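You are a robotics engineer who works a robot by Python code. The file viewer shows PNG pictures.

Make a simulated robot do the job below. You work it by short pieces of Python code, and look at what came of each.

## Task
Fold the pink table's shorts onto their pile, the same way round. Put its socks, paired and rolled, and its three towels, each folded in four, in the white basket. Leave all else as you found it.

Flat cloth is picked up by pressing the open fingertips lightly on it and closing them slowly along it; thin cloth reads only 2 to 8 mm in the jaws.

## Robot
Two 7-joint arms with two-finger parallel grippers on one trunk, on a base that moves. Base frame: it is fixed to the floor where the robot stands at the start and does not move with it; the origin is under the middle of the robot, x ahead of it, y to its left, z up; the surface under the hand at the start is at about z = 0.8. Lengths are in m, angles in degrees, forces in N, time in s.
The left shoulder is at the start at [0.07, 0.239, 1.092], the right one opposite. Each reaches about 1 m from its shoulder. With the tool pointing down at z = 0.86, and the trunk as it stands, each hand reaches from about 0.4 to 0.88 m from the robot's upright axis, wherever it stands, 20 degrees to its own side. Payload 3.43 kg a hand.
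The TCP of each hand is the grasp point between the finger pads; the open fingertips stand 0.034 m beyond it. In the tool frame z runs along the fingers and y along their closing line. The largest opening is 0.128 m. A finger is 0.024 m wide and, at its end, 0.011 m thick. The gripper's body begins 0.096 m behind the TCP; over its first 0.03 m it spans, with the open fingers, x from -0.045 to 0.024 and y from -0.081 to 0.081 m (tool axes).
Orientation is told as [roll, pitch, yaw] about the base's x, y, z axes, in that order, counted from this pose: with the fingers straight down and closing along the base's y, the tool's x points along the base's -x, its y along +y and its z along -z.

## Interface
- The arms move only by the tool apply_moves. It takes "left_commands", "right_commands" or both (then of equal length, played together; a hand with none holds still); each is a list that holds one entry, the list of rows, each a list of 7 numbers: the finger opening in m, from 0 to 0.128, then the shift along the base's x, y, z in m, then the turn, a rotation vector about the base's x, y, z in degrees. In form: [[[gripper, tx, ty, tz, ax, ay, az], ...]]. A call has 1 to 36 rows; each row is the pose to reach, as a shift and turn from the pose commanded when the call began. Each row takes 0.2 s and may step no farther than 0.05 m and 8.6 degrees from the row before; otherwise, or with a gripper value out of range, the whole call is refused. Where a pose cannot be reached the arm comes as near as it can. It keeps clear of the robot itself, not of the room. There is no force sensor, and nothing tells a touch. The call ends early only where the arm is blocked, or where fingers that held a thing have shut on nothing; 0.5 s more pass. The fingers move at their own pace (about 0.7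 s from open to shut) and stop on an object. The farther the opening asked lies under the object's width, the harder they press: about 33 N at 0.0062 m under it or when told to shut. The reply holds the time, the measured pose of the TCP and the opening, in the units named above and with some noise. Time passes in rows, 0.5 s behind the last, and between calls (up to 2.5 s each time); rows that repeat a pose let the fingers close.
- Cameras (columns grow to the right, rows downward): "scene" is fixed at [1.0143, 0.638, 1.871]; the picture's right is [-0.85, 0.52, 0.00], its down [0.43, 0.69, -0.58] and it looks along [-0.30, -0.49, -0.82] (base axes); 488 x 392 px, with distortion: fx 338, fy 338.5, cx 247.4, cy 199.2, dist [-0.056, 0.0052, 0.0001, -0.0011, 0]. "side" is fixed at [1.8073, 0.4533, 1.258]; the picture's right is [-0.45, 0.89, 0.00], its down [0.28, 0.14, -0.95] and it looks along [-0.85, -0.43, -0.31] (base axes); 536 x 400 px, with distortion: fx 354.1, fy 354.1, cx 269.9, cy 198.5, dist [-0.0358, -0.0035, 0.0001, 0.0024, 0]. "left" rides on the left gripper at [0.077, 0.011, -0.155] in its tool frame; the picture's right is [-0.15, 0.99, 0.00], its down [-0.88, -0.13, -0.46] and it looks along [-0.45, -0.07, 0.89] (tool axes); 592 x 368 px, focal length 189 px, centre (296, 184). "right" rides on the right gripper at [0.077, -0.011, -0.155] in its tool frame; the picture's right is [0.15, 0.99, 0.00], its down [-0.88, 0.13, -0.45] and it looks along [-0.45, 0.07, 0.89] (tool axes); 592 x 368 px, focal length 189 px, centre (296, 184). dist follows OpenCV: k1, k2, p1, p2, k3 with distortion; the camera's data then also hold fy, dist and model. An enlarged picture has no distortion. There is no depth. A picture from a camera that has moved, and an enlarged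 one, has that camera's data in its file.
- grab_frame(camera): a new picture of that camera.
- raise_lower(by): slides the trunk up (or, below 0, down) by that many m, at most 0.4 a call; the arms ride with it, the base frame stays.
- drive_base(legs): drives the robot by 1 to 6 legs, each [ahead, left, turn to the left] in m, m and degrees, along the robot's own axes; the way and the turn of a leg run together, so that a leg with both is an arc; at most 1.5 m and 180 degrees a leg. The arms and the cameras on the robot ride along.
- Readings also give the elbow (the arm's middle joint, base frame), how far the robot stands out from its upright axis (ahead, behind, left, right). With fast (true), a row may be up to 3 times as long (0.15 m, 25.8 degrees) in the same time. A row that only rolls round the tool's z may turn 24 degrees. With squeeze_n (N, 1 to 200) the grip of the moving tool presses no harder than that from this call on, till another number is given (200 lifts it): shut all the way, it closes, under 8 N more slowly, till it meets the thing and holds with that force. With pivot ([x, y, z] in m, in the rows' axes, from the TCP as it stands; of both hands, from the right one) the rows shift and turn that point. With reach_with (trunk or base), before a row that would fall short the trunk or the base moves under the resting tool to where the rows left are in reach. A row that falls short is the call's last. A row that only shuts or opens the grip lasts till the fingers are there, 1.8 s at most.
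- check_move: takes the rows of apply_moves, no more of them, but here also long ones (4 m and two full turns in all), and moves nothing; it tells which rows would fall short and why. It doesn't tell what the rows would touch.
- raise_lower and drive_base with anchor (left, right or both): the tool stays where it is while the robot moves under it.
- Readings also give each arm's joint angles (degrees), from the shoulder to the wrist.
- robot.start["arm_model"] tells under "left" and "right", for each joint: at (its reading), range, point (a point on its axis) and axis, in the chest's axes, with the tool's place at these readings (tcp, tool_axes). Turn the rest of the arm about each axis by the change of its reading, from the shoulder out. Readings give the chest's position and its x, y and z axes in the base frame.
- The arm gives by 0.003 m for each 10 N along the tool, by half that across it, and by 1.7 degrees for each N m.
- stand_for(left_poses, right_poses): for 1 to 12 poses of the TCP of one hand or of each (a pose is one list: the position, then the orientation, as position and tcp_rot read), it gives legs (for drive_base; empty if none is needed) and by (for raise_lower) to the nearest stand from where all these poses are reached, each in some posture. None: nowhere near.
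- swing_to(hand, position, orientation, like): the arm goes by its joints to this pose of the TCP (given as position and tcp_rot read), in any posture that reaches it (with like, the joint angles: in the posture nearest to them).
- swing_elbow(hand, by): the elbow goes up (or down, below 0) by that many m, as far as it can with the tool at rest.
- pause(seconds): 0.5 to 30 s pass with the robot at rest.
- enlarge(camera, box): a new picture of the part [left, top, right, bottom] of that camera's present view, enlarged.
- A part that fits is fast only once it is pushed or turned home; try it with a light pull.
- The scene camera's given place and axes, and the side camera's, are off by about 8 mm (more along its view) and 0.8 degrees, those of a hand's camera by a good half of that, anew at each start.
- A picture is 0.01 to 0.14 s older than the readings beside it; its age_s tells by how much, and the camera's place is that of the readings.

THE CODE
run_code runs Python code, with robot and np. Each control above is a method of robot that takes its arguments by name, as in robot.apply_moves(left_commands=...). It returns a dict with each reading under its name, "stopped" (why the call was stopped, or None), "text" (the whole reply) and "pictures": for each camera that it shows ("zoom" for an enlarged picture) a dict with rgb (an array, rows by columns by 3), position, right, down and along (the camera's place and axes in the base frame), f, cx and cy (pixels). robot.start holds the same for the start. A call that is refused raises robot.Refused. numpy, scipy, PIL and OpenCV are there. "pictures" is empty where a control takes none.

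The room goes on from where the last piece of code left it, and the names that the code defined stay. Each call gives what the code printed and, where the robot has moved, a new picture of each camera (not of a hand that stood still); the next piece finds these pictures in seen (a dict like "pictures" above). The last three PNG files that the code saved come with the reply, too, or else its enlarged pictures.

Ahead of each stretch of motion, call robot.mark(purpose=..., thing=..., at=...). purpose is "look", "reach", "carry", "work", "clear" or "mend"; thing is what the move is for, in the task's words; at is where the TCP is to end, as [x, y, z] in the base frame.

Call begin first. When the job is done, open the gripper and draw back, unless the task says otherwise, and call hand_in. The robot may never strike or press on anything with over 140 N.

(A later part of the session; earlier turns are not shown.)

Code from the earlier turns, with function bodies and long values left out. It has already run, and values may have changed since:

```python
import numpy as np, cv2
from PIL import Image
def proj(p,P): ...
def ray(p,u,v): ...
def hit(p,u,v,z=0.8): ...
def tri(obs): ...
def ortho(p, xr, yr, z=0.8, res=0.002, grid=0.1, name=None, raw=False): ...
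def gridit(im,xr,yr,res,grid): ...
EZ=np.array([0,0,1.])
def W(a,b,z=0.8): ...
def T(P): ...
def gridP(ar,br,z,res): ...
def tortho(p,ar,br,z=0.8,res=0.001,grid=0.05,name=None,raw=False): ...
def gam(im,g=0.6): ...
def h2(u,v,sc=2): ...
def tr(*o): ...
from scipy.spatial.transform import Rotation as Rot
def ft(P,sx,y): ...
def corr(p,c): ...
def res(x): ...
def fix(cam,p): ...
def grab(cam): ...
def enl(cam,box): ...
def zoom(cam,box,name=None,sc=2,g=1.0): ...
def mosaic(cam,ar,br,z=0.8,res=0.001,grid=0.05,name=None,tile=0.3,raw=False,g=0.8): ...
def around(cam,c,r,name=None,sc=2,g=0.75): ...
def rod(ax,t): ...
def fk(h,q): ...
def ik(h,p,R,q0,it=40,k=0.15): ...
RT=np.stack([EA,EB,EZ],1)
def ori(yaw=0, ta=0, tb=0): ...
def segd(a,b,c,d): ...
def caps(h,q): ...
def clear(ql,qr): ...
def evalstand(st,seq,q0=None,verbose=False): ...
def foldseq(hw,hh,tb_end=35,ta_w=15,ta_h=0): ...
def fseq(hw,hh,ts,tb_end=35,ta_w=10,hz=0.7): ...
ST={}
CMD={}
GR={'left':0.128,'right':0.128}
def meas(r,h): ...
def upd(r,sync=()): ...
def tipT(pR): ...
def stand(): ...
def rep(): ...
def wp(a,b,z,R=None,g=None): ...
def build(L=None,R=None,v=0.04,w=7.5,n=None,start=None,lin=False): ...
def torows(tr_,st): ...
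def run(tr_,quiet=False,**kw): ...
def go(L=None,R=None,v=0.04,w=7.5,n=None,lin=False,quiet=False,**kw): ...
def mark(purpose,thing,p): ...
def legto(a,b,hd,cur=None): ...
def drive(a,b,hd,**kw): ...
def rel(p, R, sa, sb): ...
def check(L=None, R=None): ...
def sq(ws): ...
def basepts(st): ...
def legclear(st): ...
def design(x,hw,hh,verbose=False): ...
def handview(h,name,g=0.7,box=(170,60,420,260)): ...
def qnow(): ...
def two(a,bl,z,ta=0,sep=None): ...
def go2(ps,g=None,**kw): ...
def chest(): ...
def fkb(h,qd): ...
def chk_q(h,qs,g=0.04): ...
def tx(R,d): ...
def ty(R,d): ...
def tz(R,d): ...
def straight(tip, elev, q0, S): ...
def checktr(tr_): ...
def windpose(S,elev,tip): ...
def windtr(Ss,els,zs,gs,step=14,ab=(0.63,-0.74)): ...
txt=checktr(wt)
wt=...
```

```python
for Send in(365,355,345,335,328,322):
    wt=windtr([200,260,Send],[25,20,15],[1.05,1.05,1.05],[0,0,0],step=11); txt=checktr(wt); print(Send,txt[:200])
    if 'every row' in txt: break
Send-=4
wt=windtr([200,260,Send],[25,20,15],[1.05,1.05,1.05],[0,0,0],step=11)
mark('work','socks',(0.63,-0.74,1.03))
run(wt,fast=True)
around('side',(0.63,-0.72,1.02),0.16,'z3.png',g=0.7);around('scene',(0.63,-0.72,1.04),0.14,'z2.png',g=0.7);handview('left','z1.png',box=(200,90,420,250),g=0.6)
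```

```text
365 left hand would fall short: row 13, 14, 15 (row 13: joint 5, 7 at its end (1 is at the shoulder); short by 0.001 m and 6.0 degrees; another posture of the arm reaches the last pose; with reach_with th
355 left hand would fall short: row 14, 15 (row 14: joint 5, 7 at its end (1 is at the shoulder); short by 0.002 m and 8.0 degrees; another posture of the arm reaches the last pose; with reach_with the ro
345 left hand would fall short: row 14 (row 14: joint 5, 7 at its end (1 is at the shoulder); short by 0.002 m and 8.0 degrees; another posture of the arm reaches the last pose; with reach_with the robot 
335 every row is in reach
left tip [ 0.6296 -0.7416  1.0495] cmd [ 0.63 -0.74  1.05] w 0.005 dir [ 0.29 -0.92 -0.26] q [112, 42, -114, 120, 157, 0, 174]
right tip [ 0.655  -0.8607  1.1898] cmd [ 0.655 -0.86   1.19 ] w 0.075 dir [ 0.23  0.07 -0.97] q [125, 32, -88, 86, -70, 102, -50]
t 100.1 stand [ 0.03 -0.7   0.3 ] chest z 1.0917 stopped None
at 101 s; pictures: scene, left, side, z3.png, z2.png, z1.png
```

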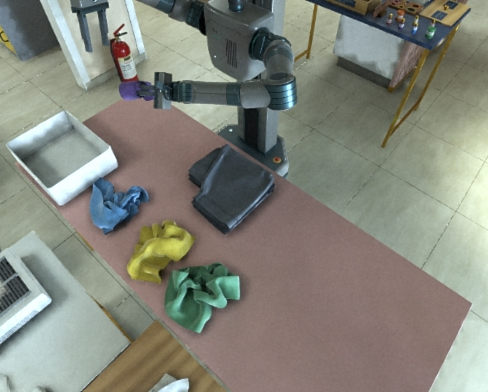

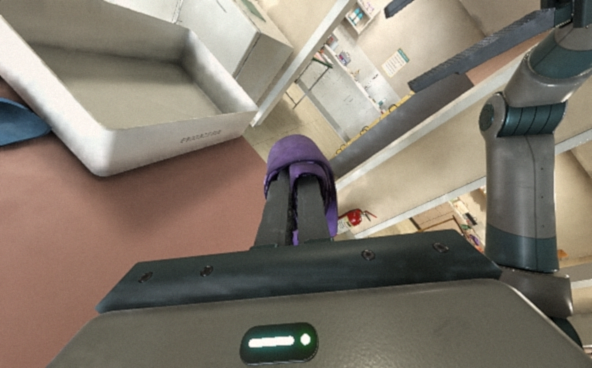

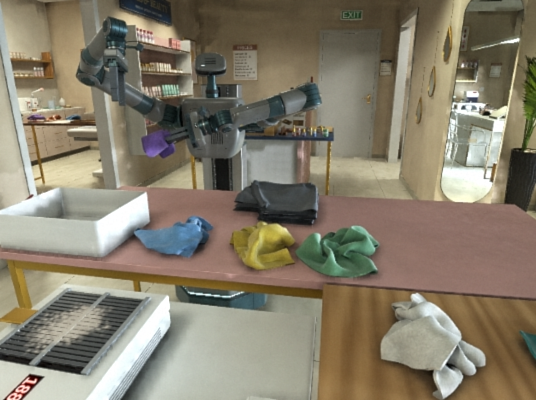

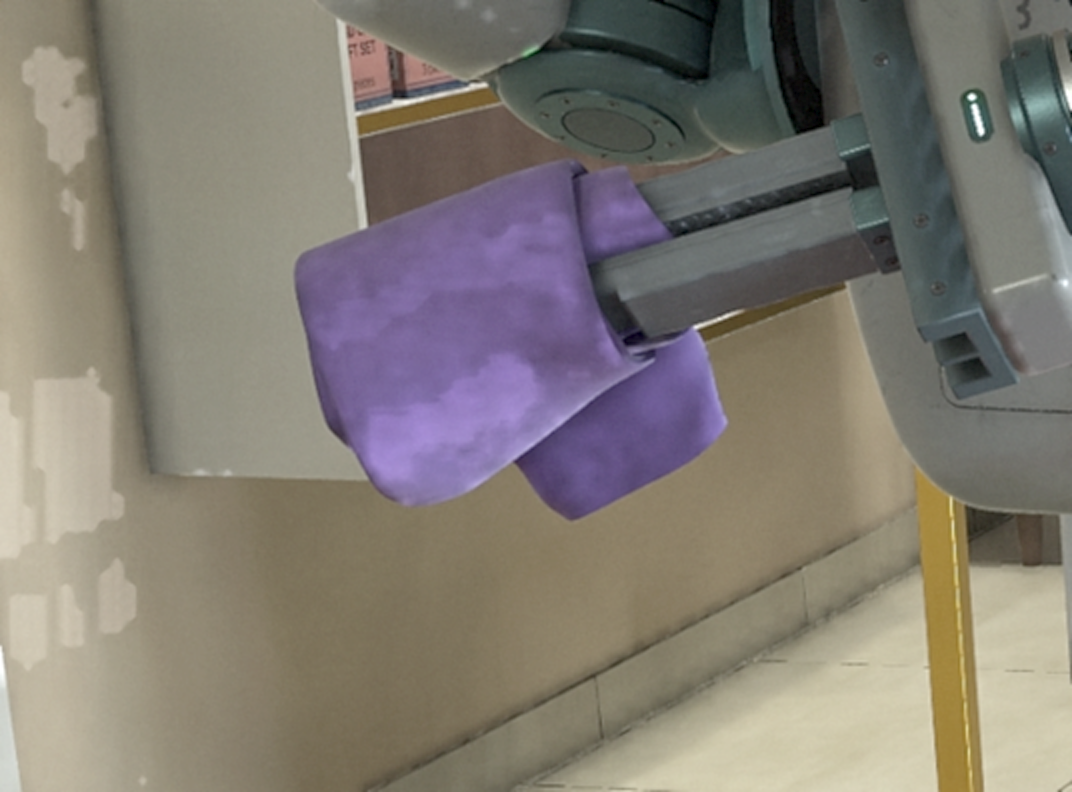

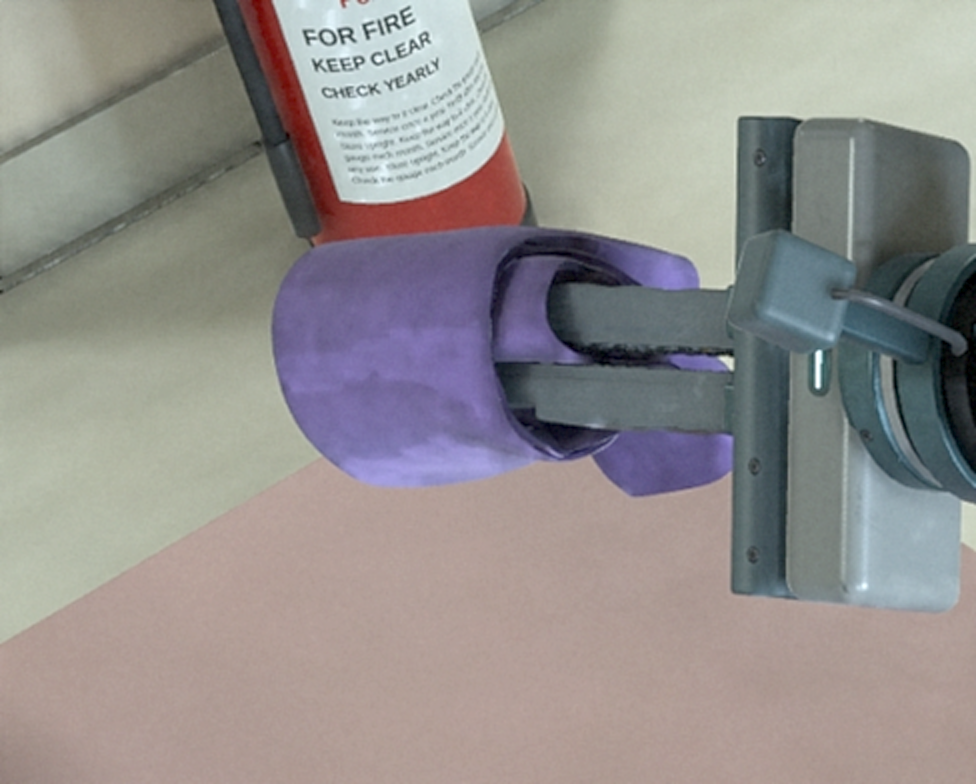

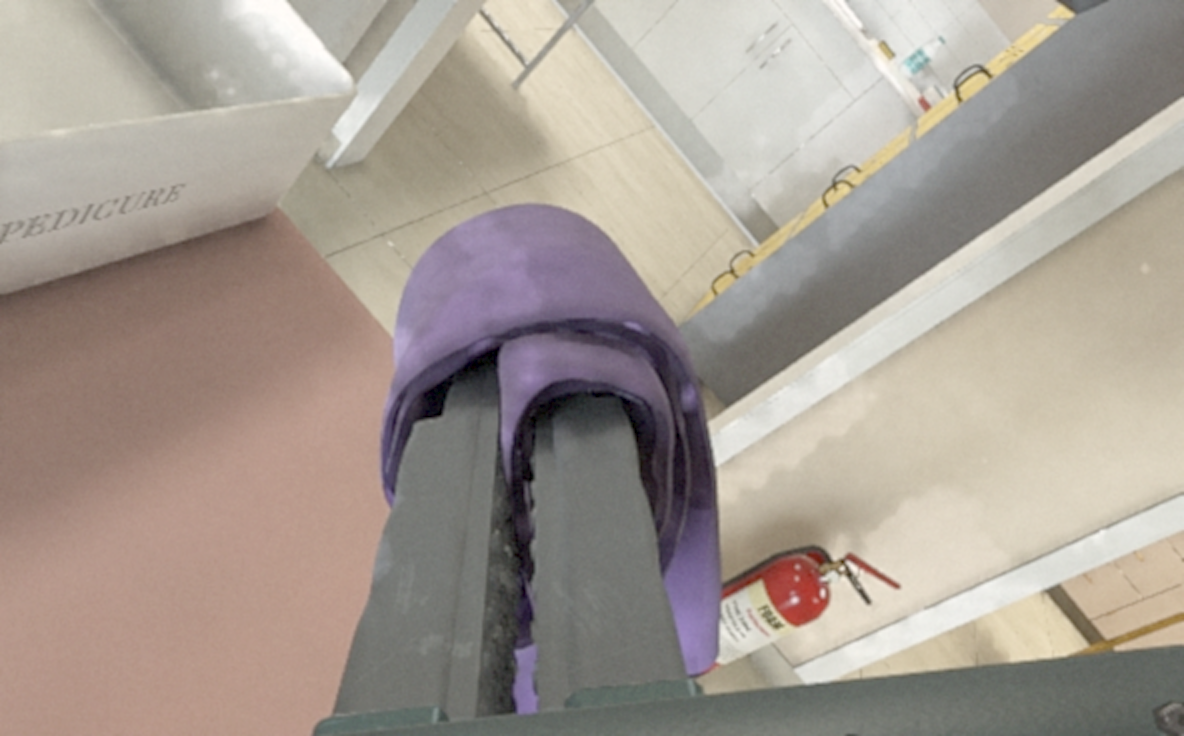

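```python
def draw(p,name,segs,sc=2,g=0.7):
    im=gam(cv2.resize(p['rgb'],None,fx=sc,fy=sc,interpolation=cv2.INTER_CUBIC),g).copy()
    for A,B,col in segs:
        a,b=[tuple(int(round(x)) for x in (proj(p,X)+0.5)*sc-0.5) for X in(A,B)]; cv2.line(im,a,b,col,1,cv2.LINE_AA)
    Image.fromarray(im).save(name)
pL,RL=meas(ST,'left'); tipL=pL+0.034*RL[:,2]; ax=RL[:,2]; hz=np.cross(ax,EZ);hz/=np.linalg.norm(hz); up=np.cross(hz,ax)
segs=[(tipL-0.12*ax,tipL+0.07*ax,(255,255,0))]
for d in np.arange(-0.08,0.061,0.02):
    segs+=[(tipL+d*ax-0.06*up,tipL+d*ax+0.04*up,(255,0,0) if abs(d)<1e-6 else (0,255,0))]
draw(around('side',(0.63,-0.72,1.03),0.14),'z3.png',segs)
segs=[(tipL-0.12*ax,tipL+0.07*ax,(255,255,0))]+[(tipL+d*ax-0.04*hz,tipL+d*ax+0.04*hz,(255,0,0) if abs(d)<1e-6 else (0,255,0)) for d in np.arange(-0.08,0.061,0.02)]
draw(zoom('right',(200,0,400,124)),'z2.png',segs)
print(T(hz),T(up))
```

```text
[-0.95392135 -0.30005677  0.        ] [ 0.0785738  -0.24979683  0.96510502]
at 105 s; pictures: z3.png, z2.png
```

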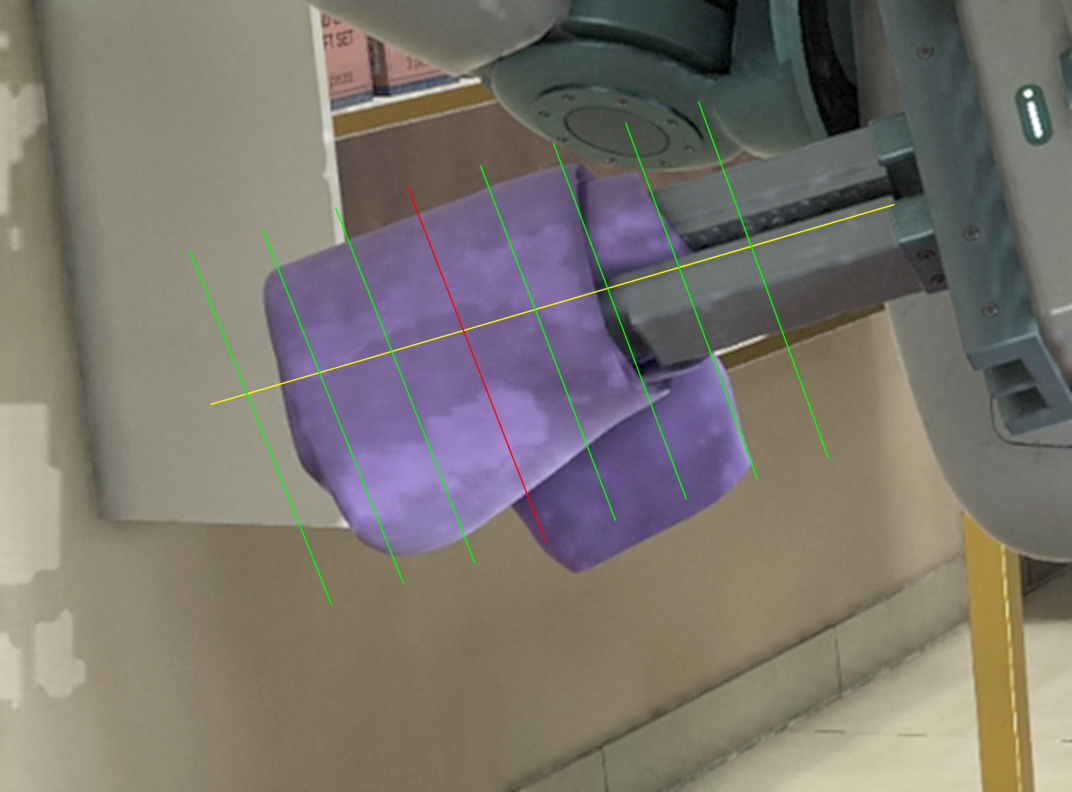

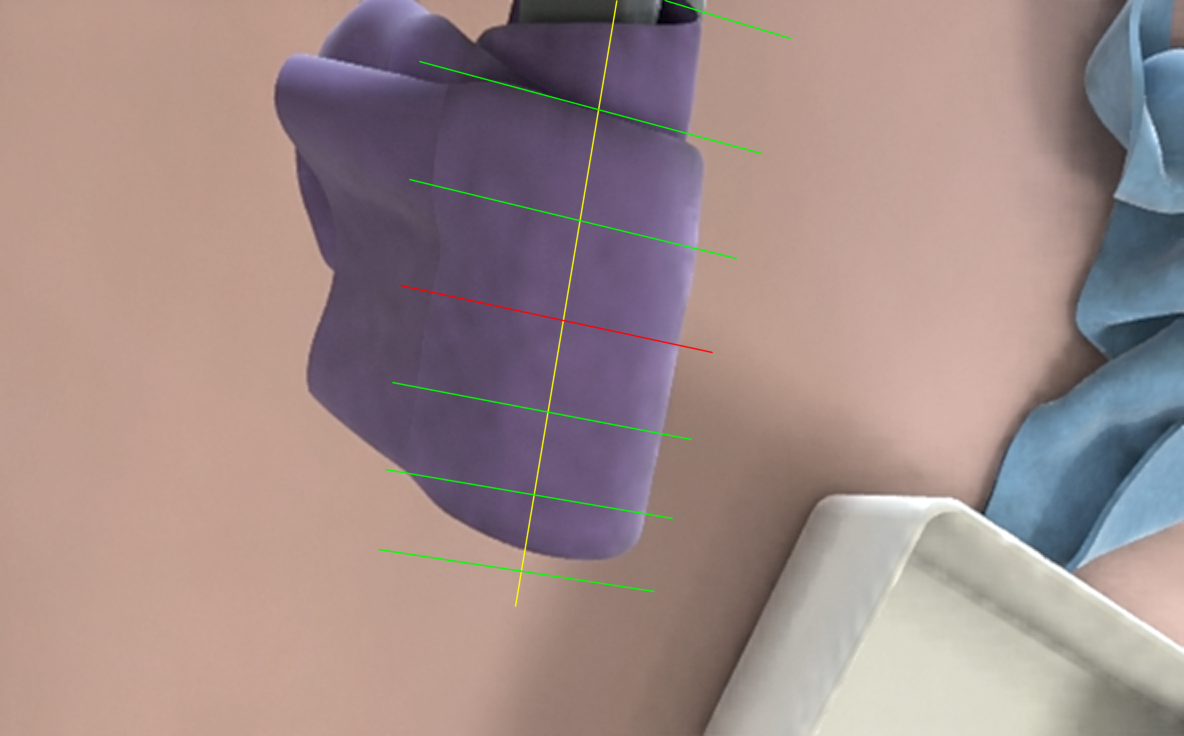

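```python
zR=-T(up); yR=-T(hz); RR=np.stack([np.cross(yR,zR),yR,zR],1)
cR=T(tipL+0.018*ax+0.008*hz)
tr_=build(R=[wp(*(cR+0.07*T(up)+0.015*T(ax)),RR,0.112),wp(*(cR-0.042*T(up)),RR,0.112)],v=0.03); txt=checktr(tr_);print(txt)
if 'every row' in txt:
    mark('reach','socks',cR-0.042*T(up))
    run(tr_)
    around('side',(0.63,-0.73,1.04),0.14,'z3.png',g=0.7);handview('right','z2.png',box=(180,60,420,230),g=0.7)
```

```text
every row is in reach
left tip [ 0.6294 -0.7413  1.0495] cmd [ 0.63 -0.74  1.05] w 0.005 dir [ 0.29 -0.92 -0.26] q [112, 42, -114, 120, 157, 0, 174]
right tip [ 0.6238 -0.7501  1.0041] cmd [ 0.6238 -0.7501  1.0042] w 0.1122 dir [-0.08  0.25 -0.97] q [107, 28, -89, 93, -64, 87, -41]
t 109.5 stand [ 0.03 -0.7   0.3 ] chest z 1.0912 stopped None
at 110 s; pictures: scene, right, side, z3.png, z2.png
```

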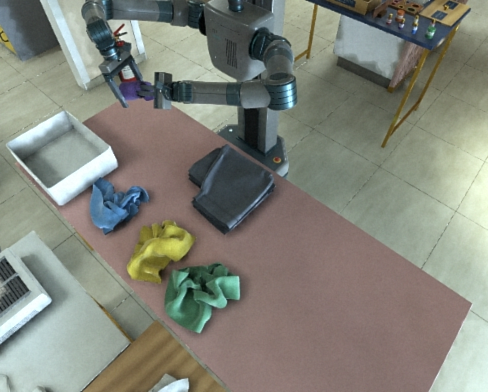

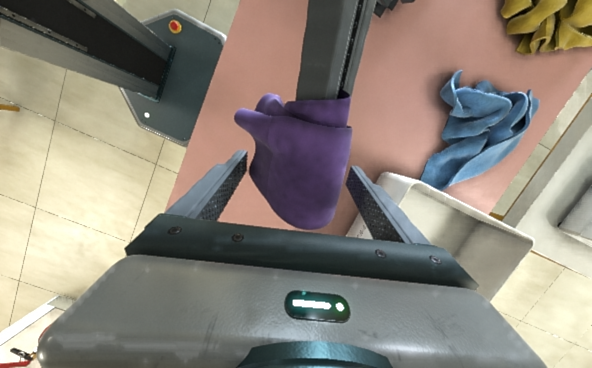

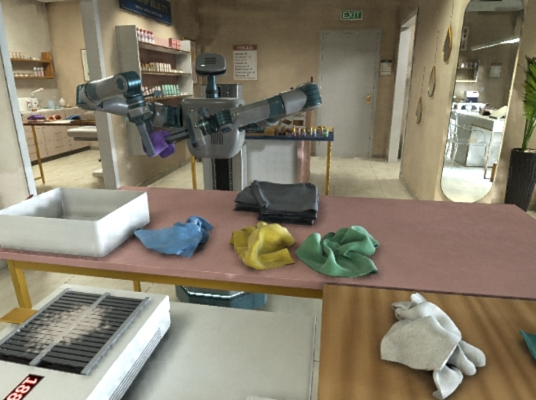

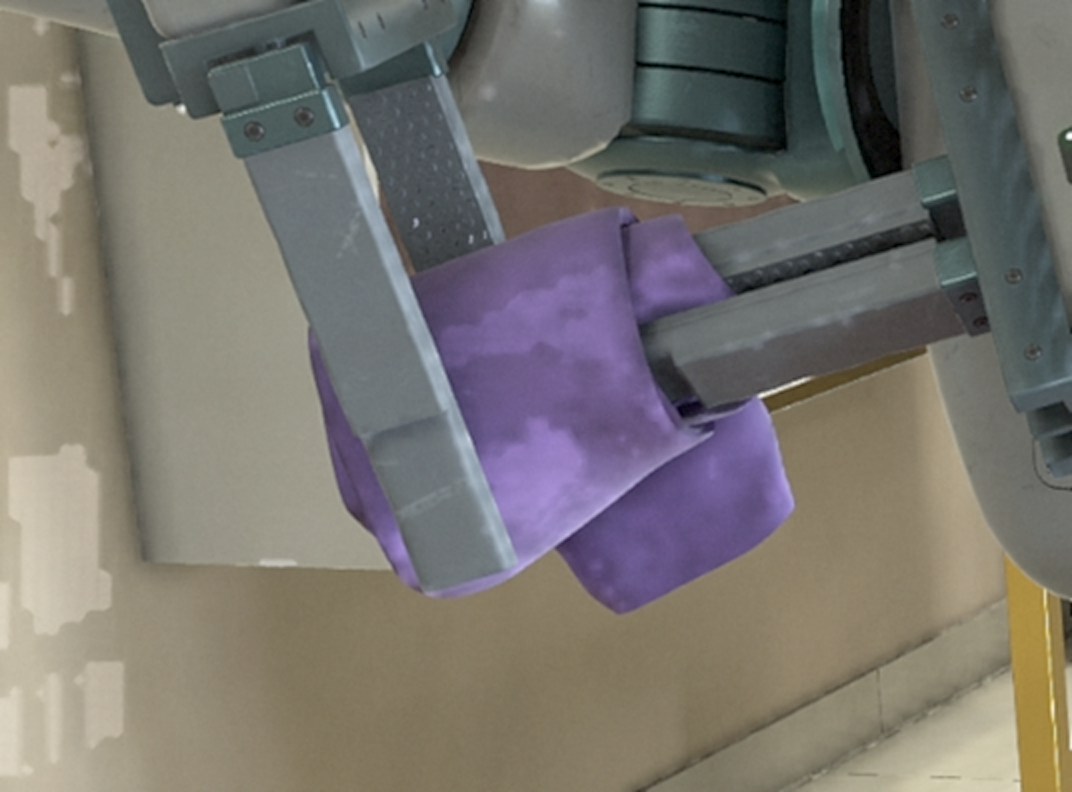

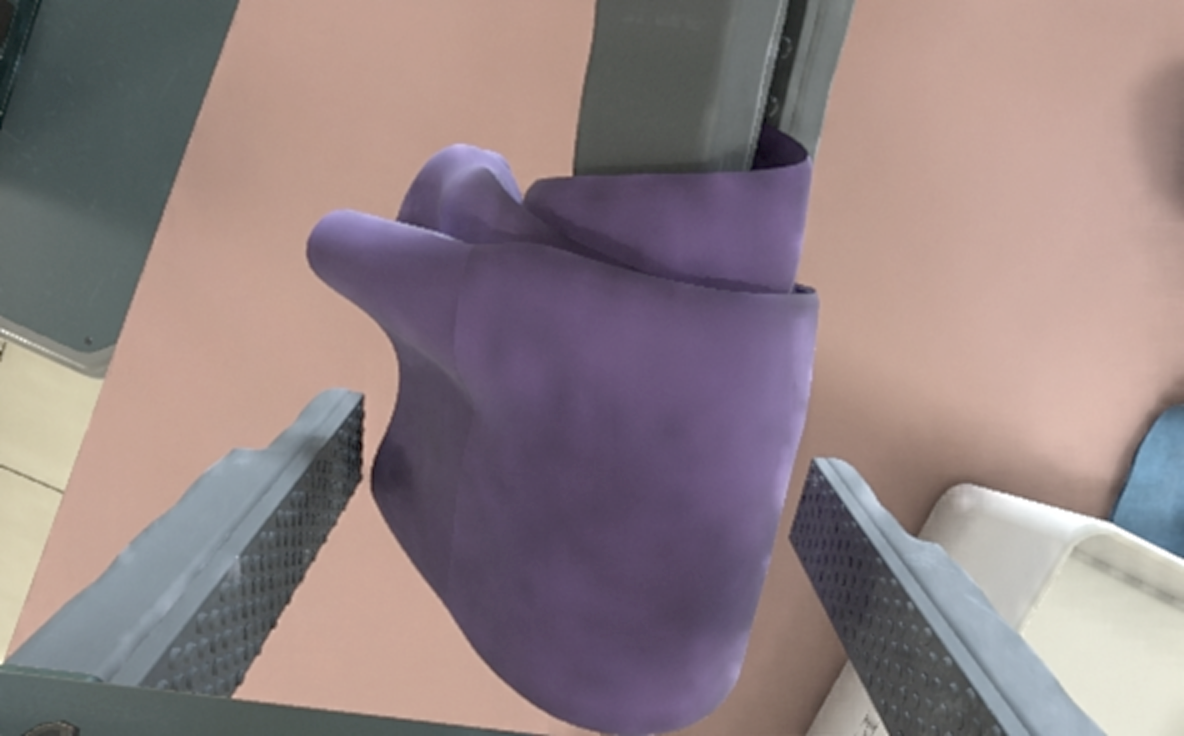

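```python
c0=cR-0.042*T(up)-0.006*T(hz)
mark('work','socks',c0)
go(R=[wp(*c0,RR,0.008),None],n=[7,2],squeeze_n=8)
go(L=[dict(p=tipT(CMD['left']),R=None,g=0.0125)],n=[2],quiet=True)
mark('carry','socks',c0+0.085*T(ax))
go(R=[wp(*(c0+0.085*T(ax)))],v=0.012)
around('side',(0.65,-0.79,1.03),0.14,'z3.png',g=0.7);handview('right','z2.png',box=(180,60,420,230),g=0.7);handview('left','z1.png',box=(200,90,420,250),g=0.6)
```

```text
left tip [ 0.6294 -0.7402  1.0496] cmd [ 0.63 -0.74  1.05] w 0.0051 dir [ 0.29 -0.92 -0.26] q [112, 42, -114, 120, 157, 0, 174]
right tip [ 0.6295 -0.7489  1.0038] cmd [ 0.6296 -0.7483  1.0042] w 0.036 dir [-0.08  0.25 -0.97] q [107, 28, -89, 92, -64, 87, -42]
t 116.9 stand [ 0.03 -0.7   0.3 ] chest z 1.0912 stopped None
!! t: 119.7
left_position: [0.7977, -0.5022, 1.0583]
left_tcp_rot: [70.9, 37.4, -157.7]
left_gripper_width: 0.0123
left_joint angles: [111.6, 42.1, -113.6, 119.6, 157.1, 0.3, 173.6]
left_elbow: [0.456, -0.062, 1.205]
right_position: [0.8578, -0.5946, 1.02]
right_tcp_rot: [-0.2, 15.1, -55.8]
right_gripper_width: 0.0094
right_joint angles: [105.5, 33.2, -89.7, 90.8, -65.6, 88.4, -48.0]
right_elbow: [0.774, -0.96, 1.194]
right joints allow a turn about the tool's z of: [250.0, -130.0]
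trunk travel left (down, up): [-0.573, 0.367]
robot x, y, heading: [0.2297, -0.662, 17.0]
stands out: [0.7, 0.3, 0.58, 0.52]
chest position: [0.2349, -0.6569, 1.0927]
chest axes: [[0.9569, 0.2905, -0.0045], [-0.2905, 0.9569, 0.0], [0.0043, 0.0012, 1.0]]
stopped in row 7 (right hand): the held thing left the tool; the commanded pose is now the measured one
left tip [ 0.6296 -0.7416  1.0495] cmd [ 0.63 -0.74  1.05] w 0.0123 dir [ 0.29 -0.92 -0.26] q [112, 42, -114, 120, 157, 0, 174]
right tip [ 0.648  -0.8076  0.9872] cmd [ 0.648  -0.8076  0.9872] w 0.0094 dir [-0.08  0.25 -0.97] q [106, 33, -90, 91, -66, 88, -48]
t 119.7 stand [ 0.03 -0.7   0.3 ] chest z 1.0927 stopped stopped in row 7 (right hand): the held thing left the tool; the commanded pose is now the measured one
Traceback (most recent call last):
  File "code51", line 7, in <module>
    go(R=[wp(*(c0+0.085*T(ax)))],v=0.012)
    ~~^^^^^^^^^^^^^^^^^^^^^^^^^^^^^^^^^^^
  File "code13", line 59, in go
    def go(L=None,R=None,v=0.04,w=7.5,n=None,lin=False,quiet=False,**kw): return run(build(L,R,v,w,n,lin=lin),quiet,**kw)
                                                                                 ~~~^^^^^^^^^^^^^^^^^^^^^^^^^^^^^^^^^^^^^
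  File "code13", line 56, in run
    print('!!',r['text']); upd(r,tuple(tr_)); rep(); raise RuntimeError('stopped')
                                                     ^^^^^^^^^^^^^^^^^^^^^^^^^^^^^
RuntimeError: stopped
at 120 s; pictures: scene, right, left, side
```

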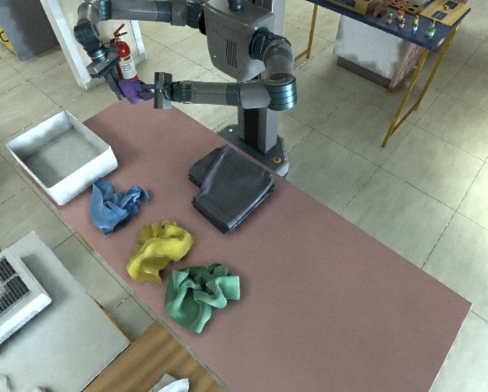

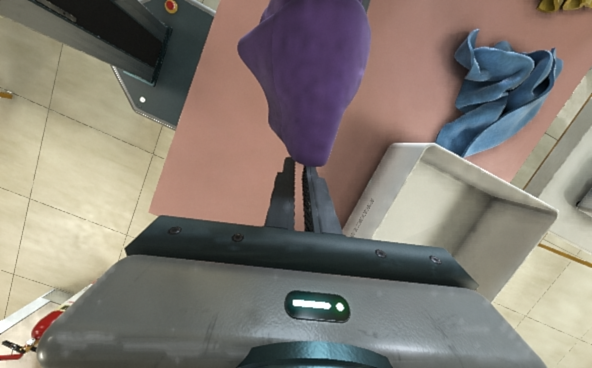

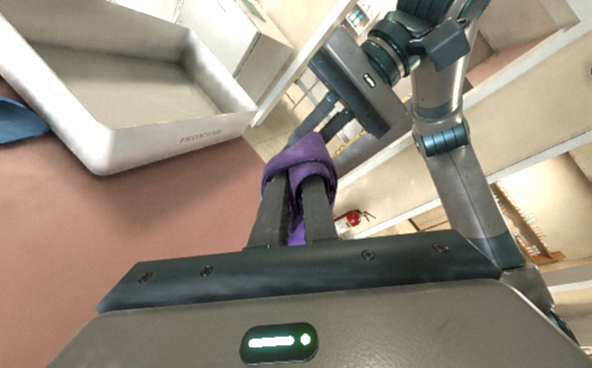

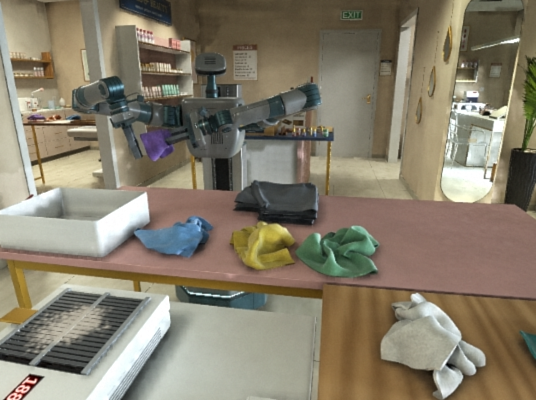

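```python
GR['right']=0.009
segs=[(tipL-0.12*ax,tipL+0.07*ax,(255,255,0))]+[(tipL+d*ax-0.06*up,tipL+d*ax+0.04*up,(255,0,0) if abs(d)<1e-6 else (0,255,0)) for d in np.arange(-0.08,0.061,0.02)]
draw(around('side',(0.63,-0.74,1.03),0.14),'z3.png',segs)
segs=[(tipL-0.12*ax,tipL+0.07*ax,(255,255,0))]+[(tipL+d*ax-0.04*hz,tipL+d*ax+0.04*hz,(255,0,0) if abs(d)<1e-6 else (0,255,0)) for d in np.arange(-0.08,0.061,0.02)]
draw(zoom('right',(160,0,460,186)),'z2.png',segs)
handview('left','z1.png',box=(200,90,420,250),g=0.6)
```

```text
at 124 s; pictures: z3.png, z2.png, z1.png
```

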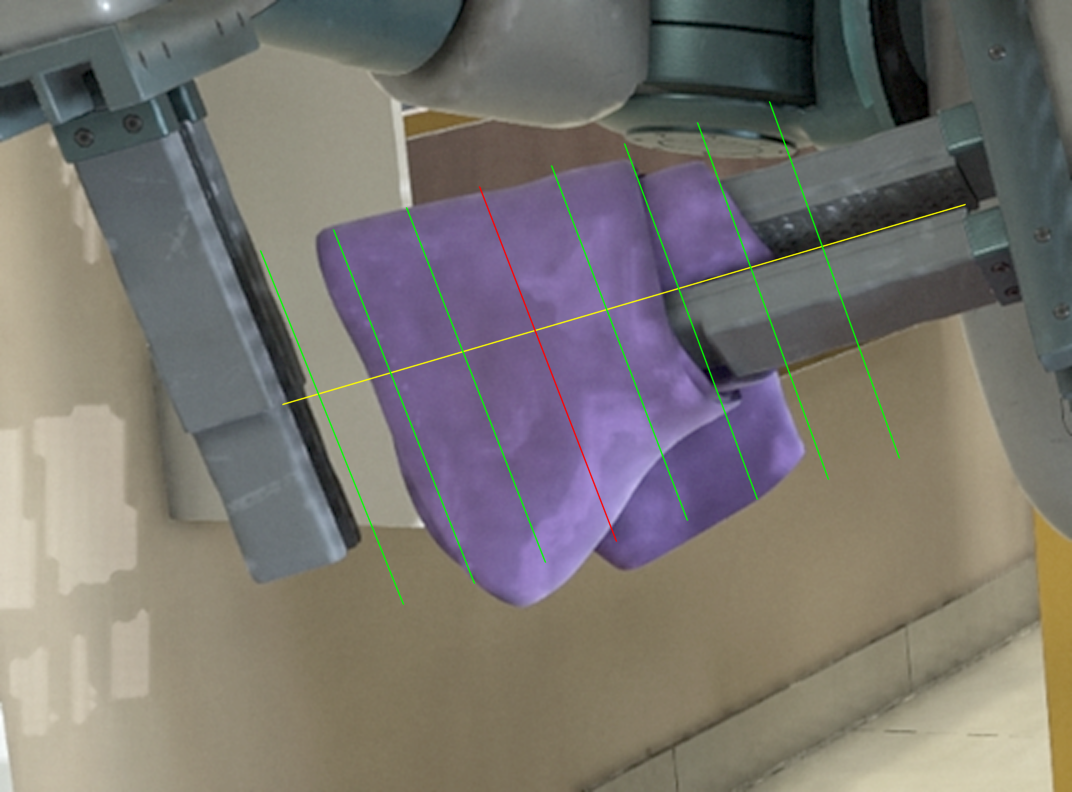

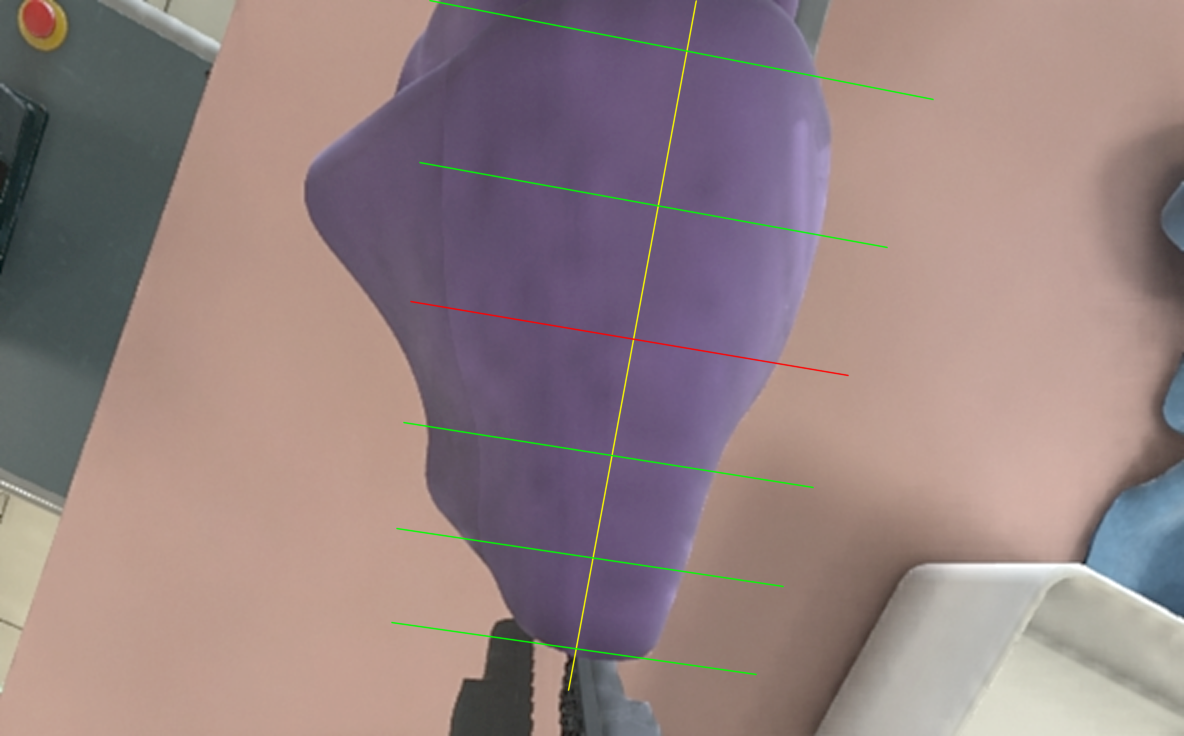

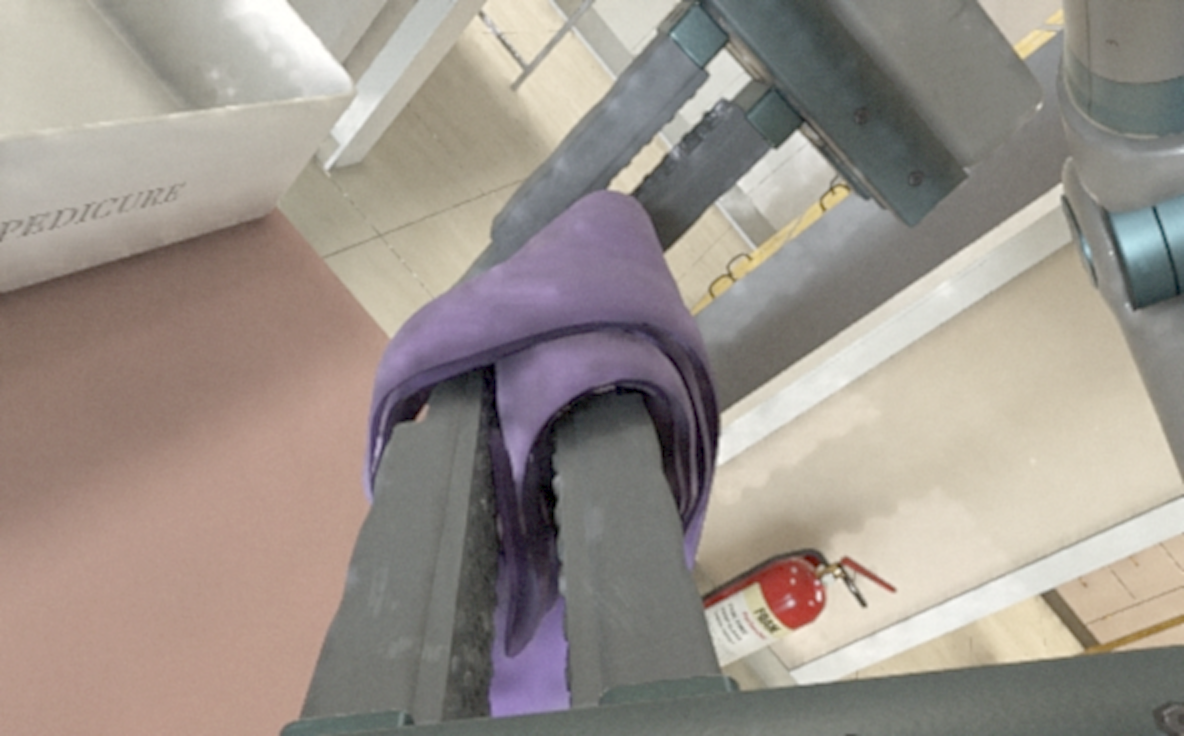

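```python
c1=T(tipL+0.027*ax+0.003*hz-0.042*up)
mark('mend','socks',c1)
cur=tipT(CMD['right'])
go(R=[wp(*(cur-0.004*T(ax)+0.004*T(hz)),RR,0.085),wp(*(c1+0.005*T(hz)),RR,0.09)],n=[3,3],squeeze_n=200,quiet=True)
go(R=[wp(*c1,RR,0.0),None],n=[7,1])
around('side',(0.63,-0.75,1.03),0.14,'z3.png',g=0.7);handview('right','z2.png',box=(180,60,420,230),g=0.7);handview('left','z1.png',box=(200,90,420,250),g=0.6)
```

```text
left tip [ 0.63   -0.7408  1.0497] cmd [ 0.63 -0.74  1.05] w 0.0122 dir [ 0.29 -0.92 -0.26] q [112, 42, -114, 120, 157, 0, 174]
right tip [ 0.6307 -0.7564  1.0023] cmd [ 0.6312 -0.7569  1.0019] w 0.0122 dir [-0.08  0.25 -0.96] q [107, 29, -88, 92, -65, 87, -42]
t 133.5 stand [ 0.03 -0.7   0.3 ] chest z 1.0927 stopped None
at 135 s; pictures: scene, right, side, z3.png, z2.png, z1.png
```

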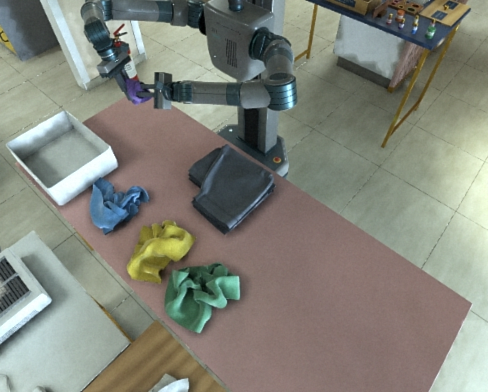

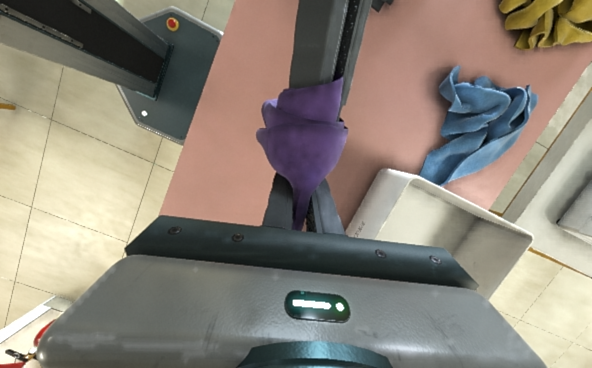

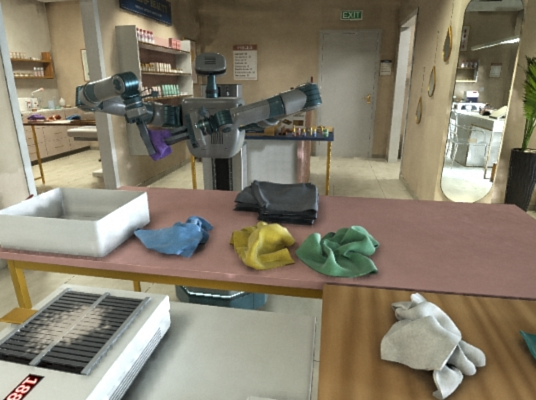

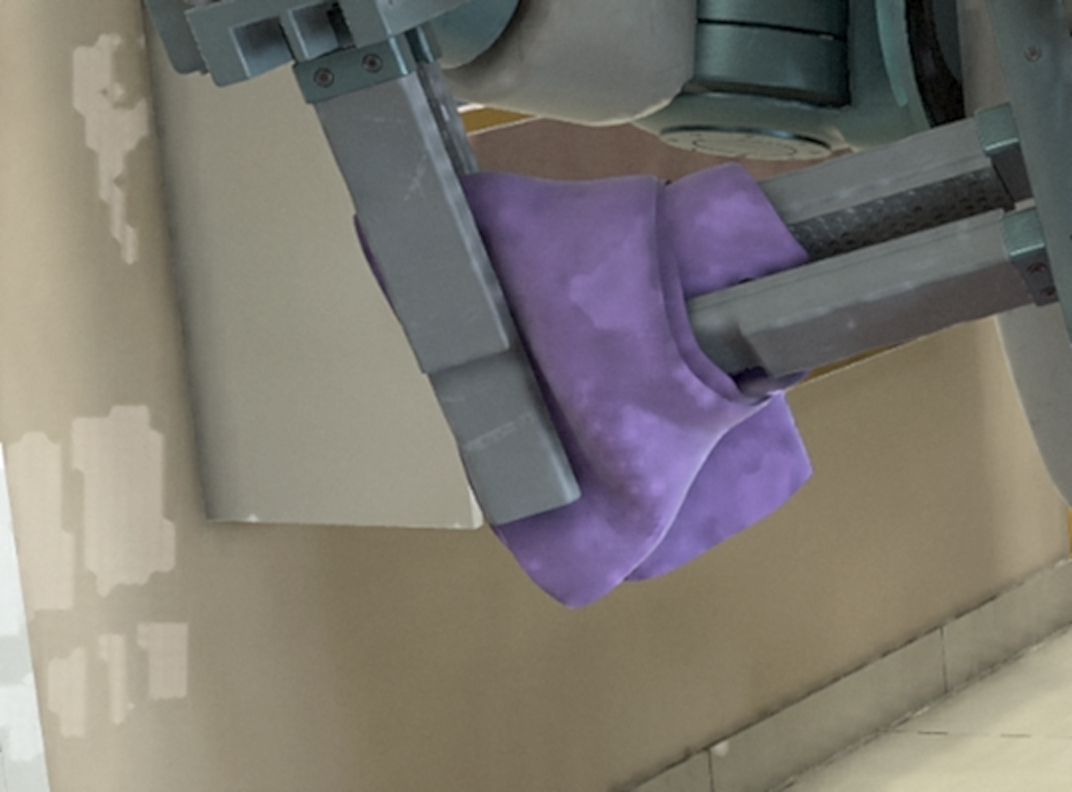

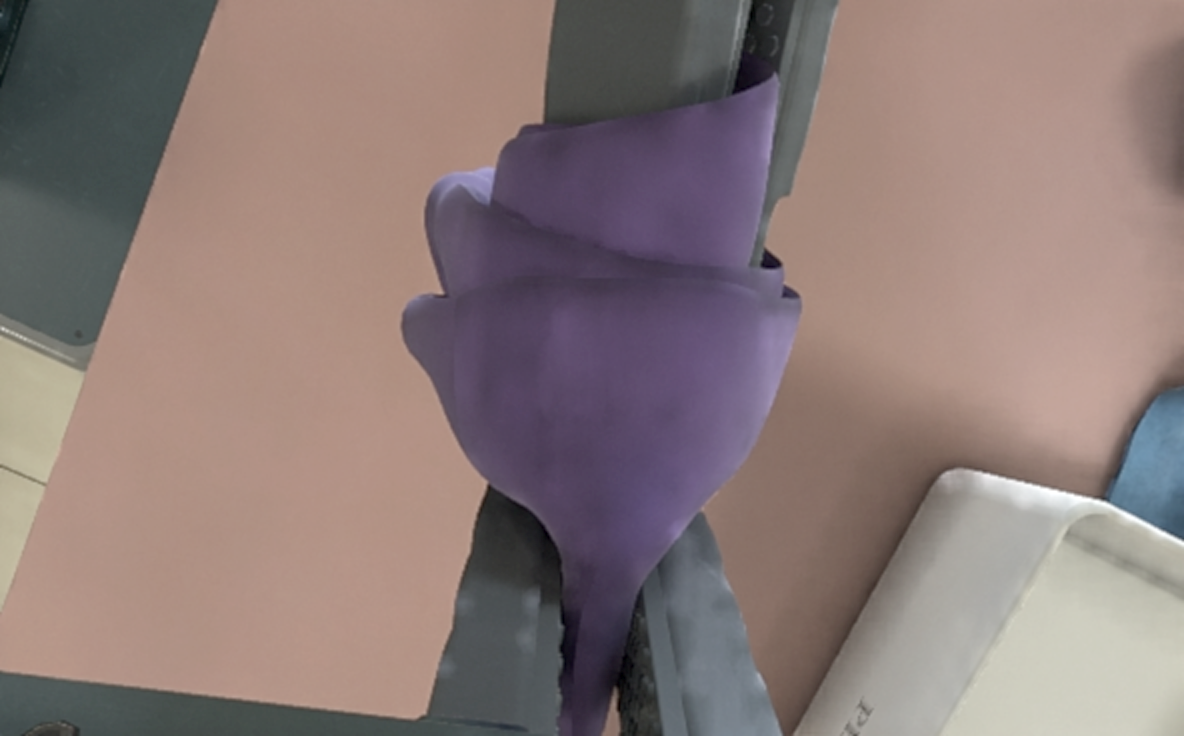

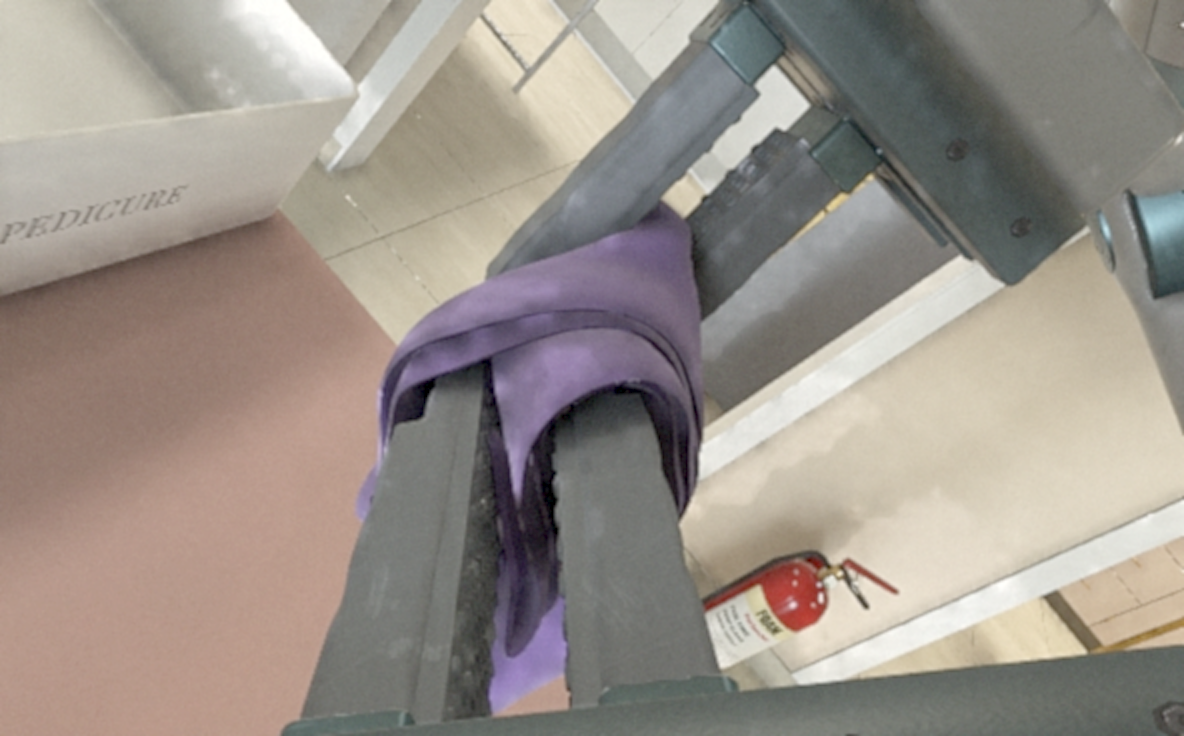

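```python
mark('carry','socks',c1+0.035*T(ax))
go(R=[wp(*(c1+0.035*T(ax)))],v=0.009)
around('side',(0.64,-0.77,1.02),0.14,'z3.png',g=0.7);handview('right','z2.png',box=(180,60,420,230),g=0.7);handview('left','z1.png',box=(200,90,420,250),g=0.6)
```

```text
left tip [ 0.6295 -0.7414  1.0496] cmd [ 0.63 -0.74  1.05] w 0.0125 dir [ 0.29 -0.92 -0.26] q [112, 42, -114, 120, 157, 0, 174]
right tip [ 0.6417 -0.7889  0.9925] cmd [ 0.6414 -0.7891  0.9927] w 0.0114 dir [-0.08  0.25 -0.96] q [105, 32, -88, 92, -66, 88, -46]
t 136.4 stand [ 0.03 -0.7   0.3 ] chest z 1.0927 stopped None
at 136 s; pictures: scene, right, side, z3.png, z2.png, z1.png
```

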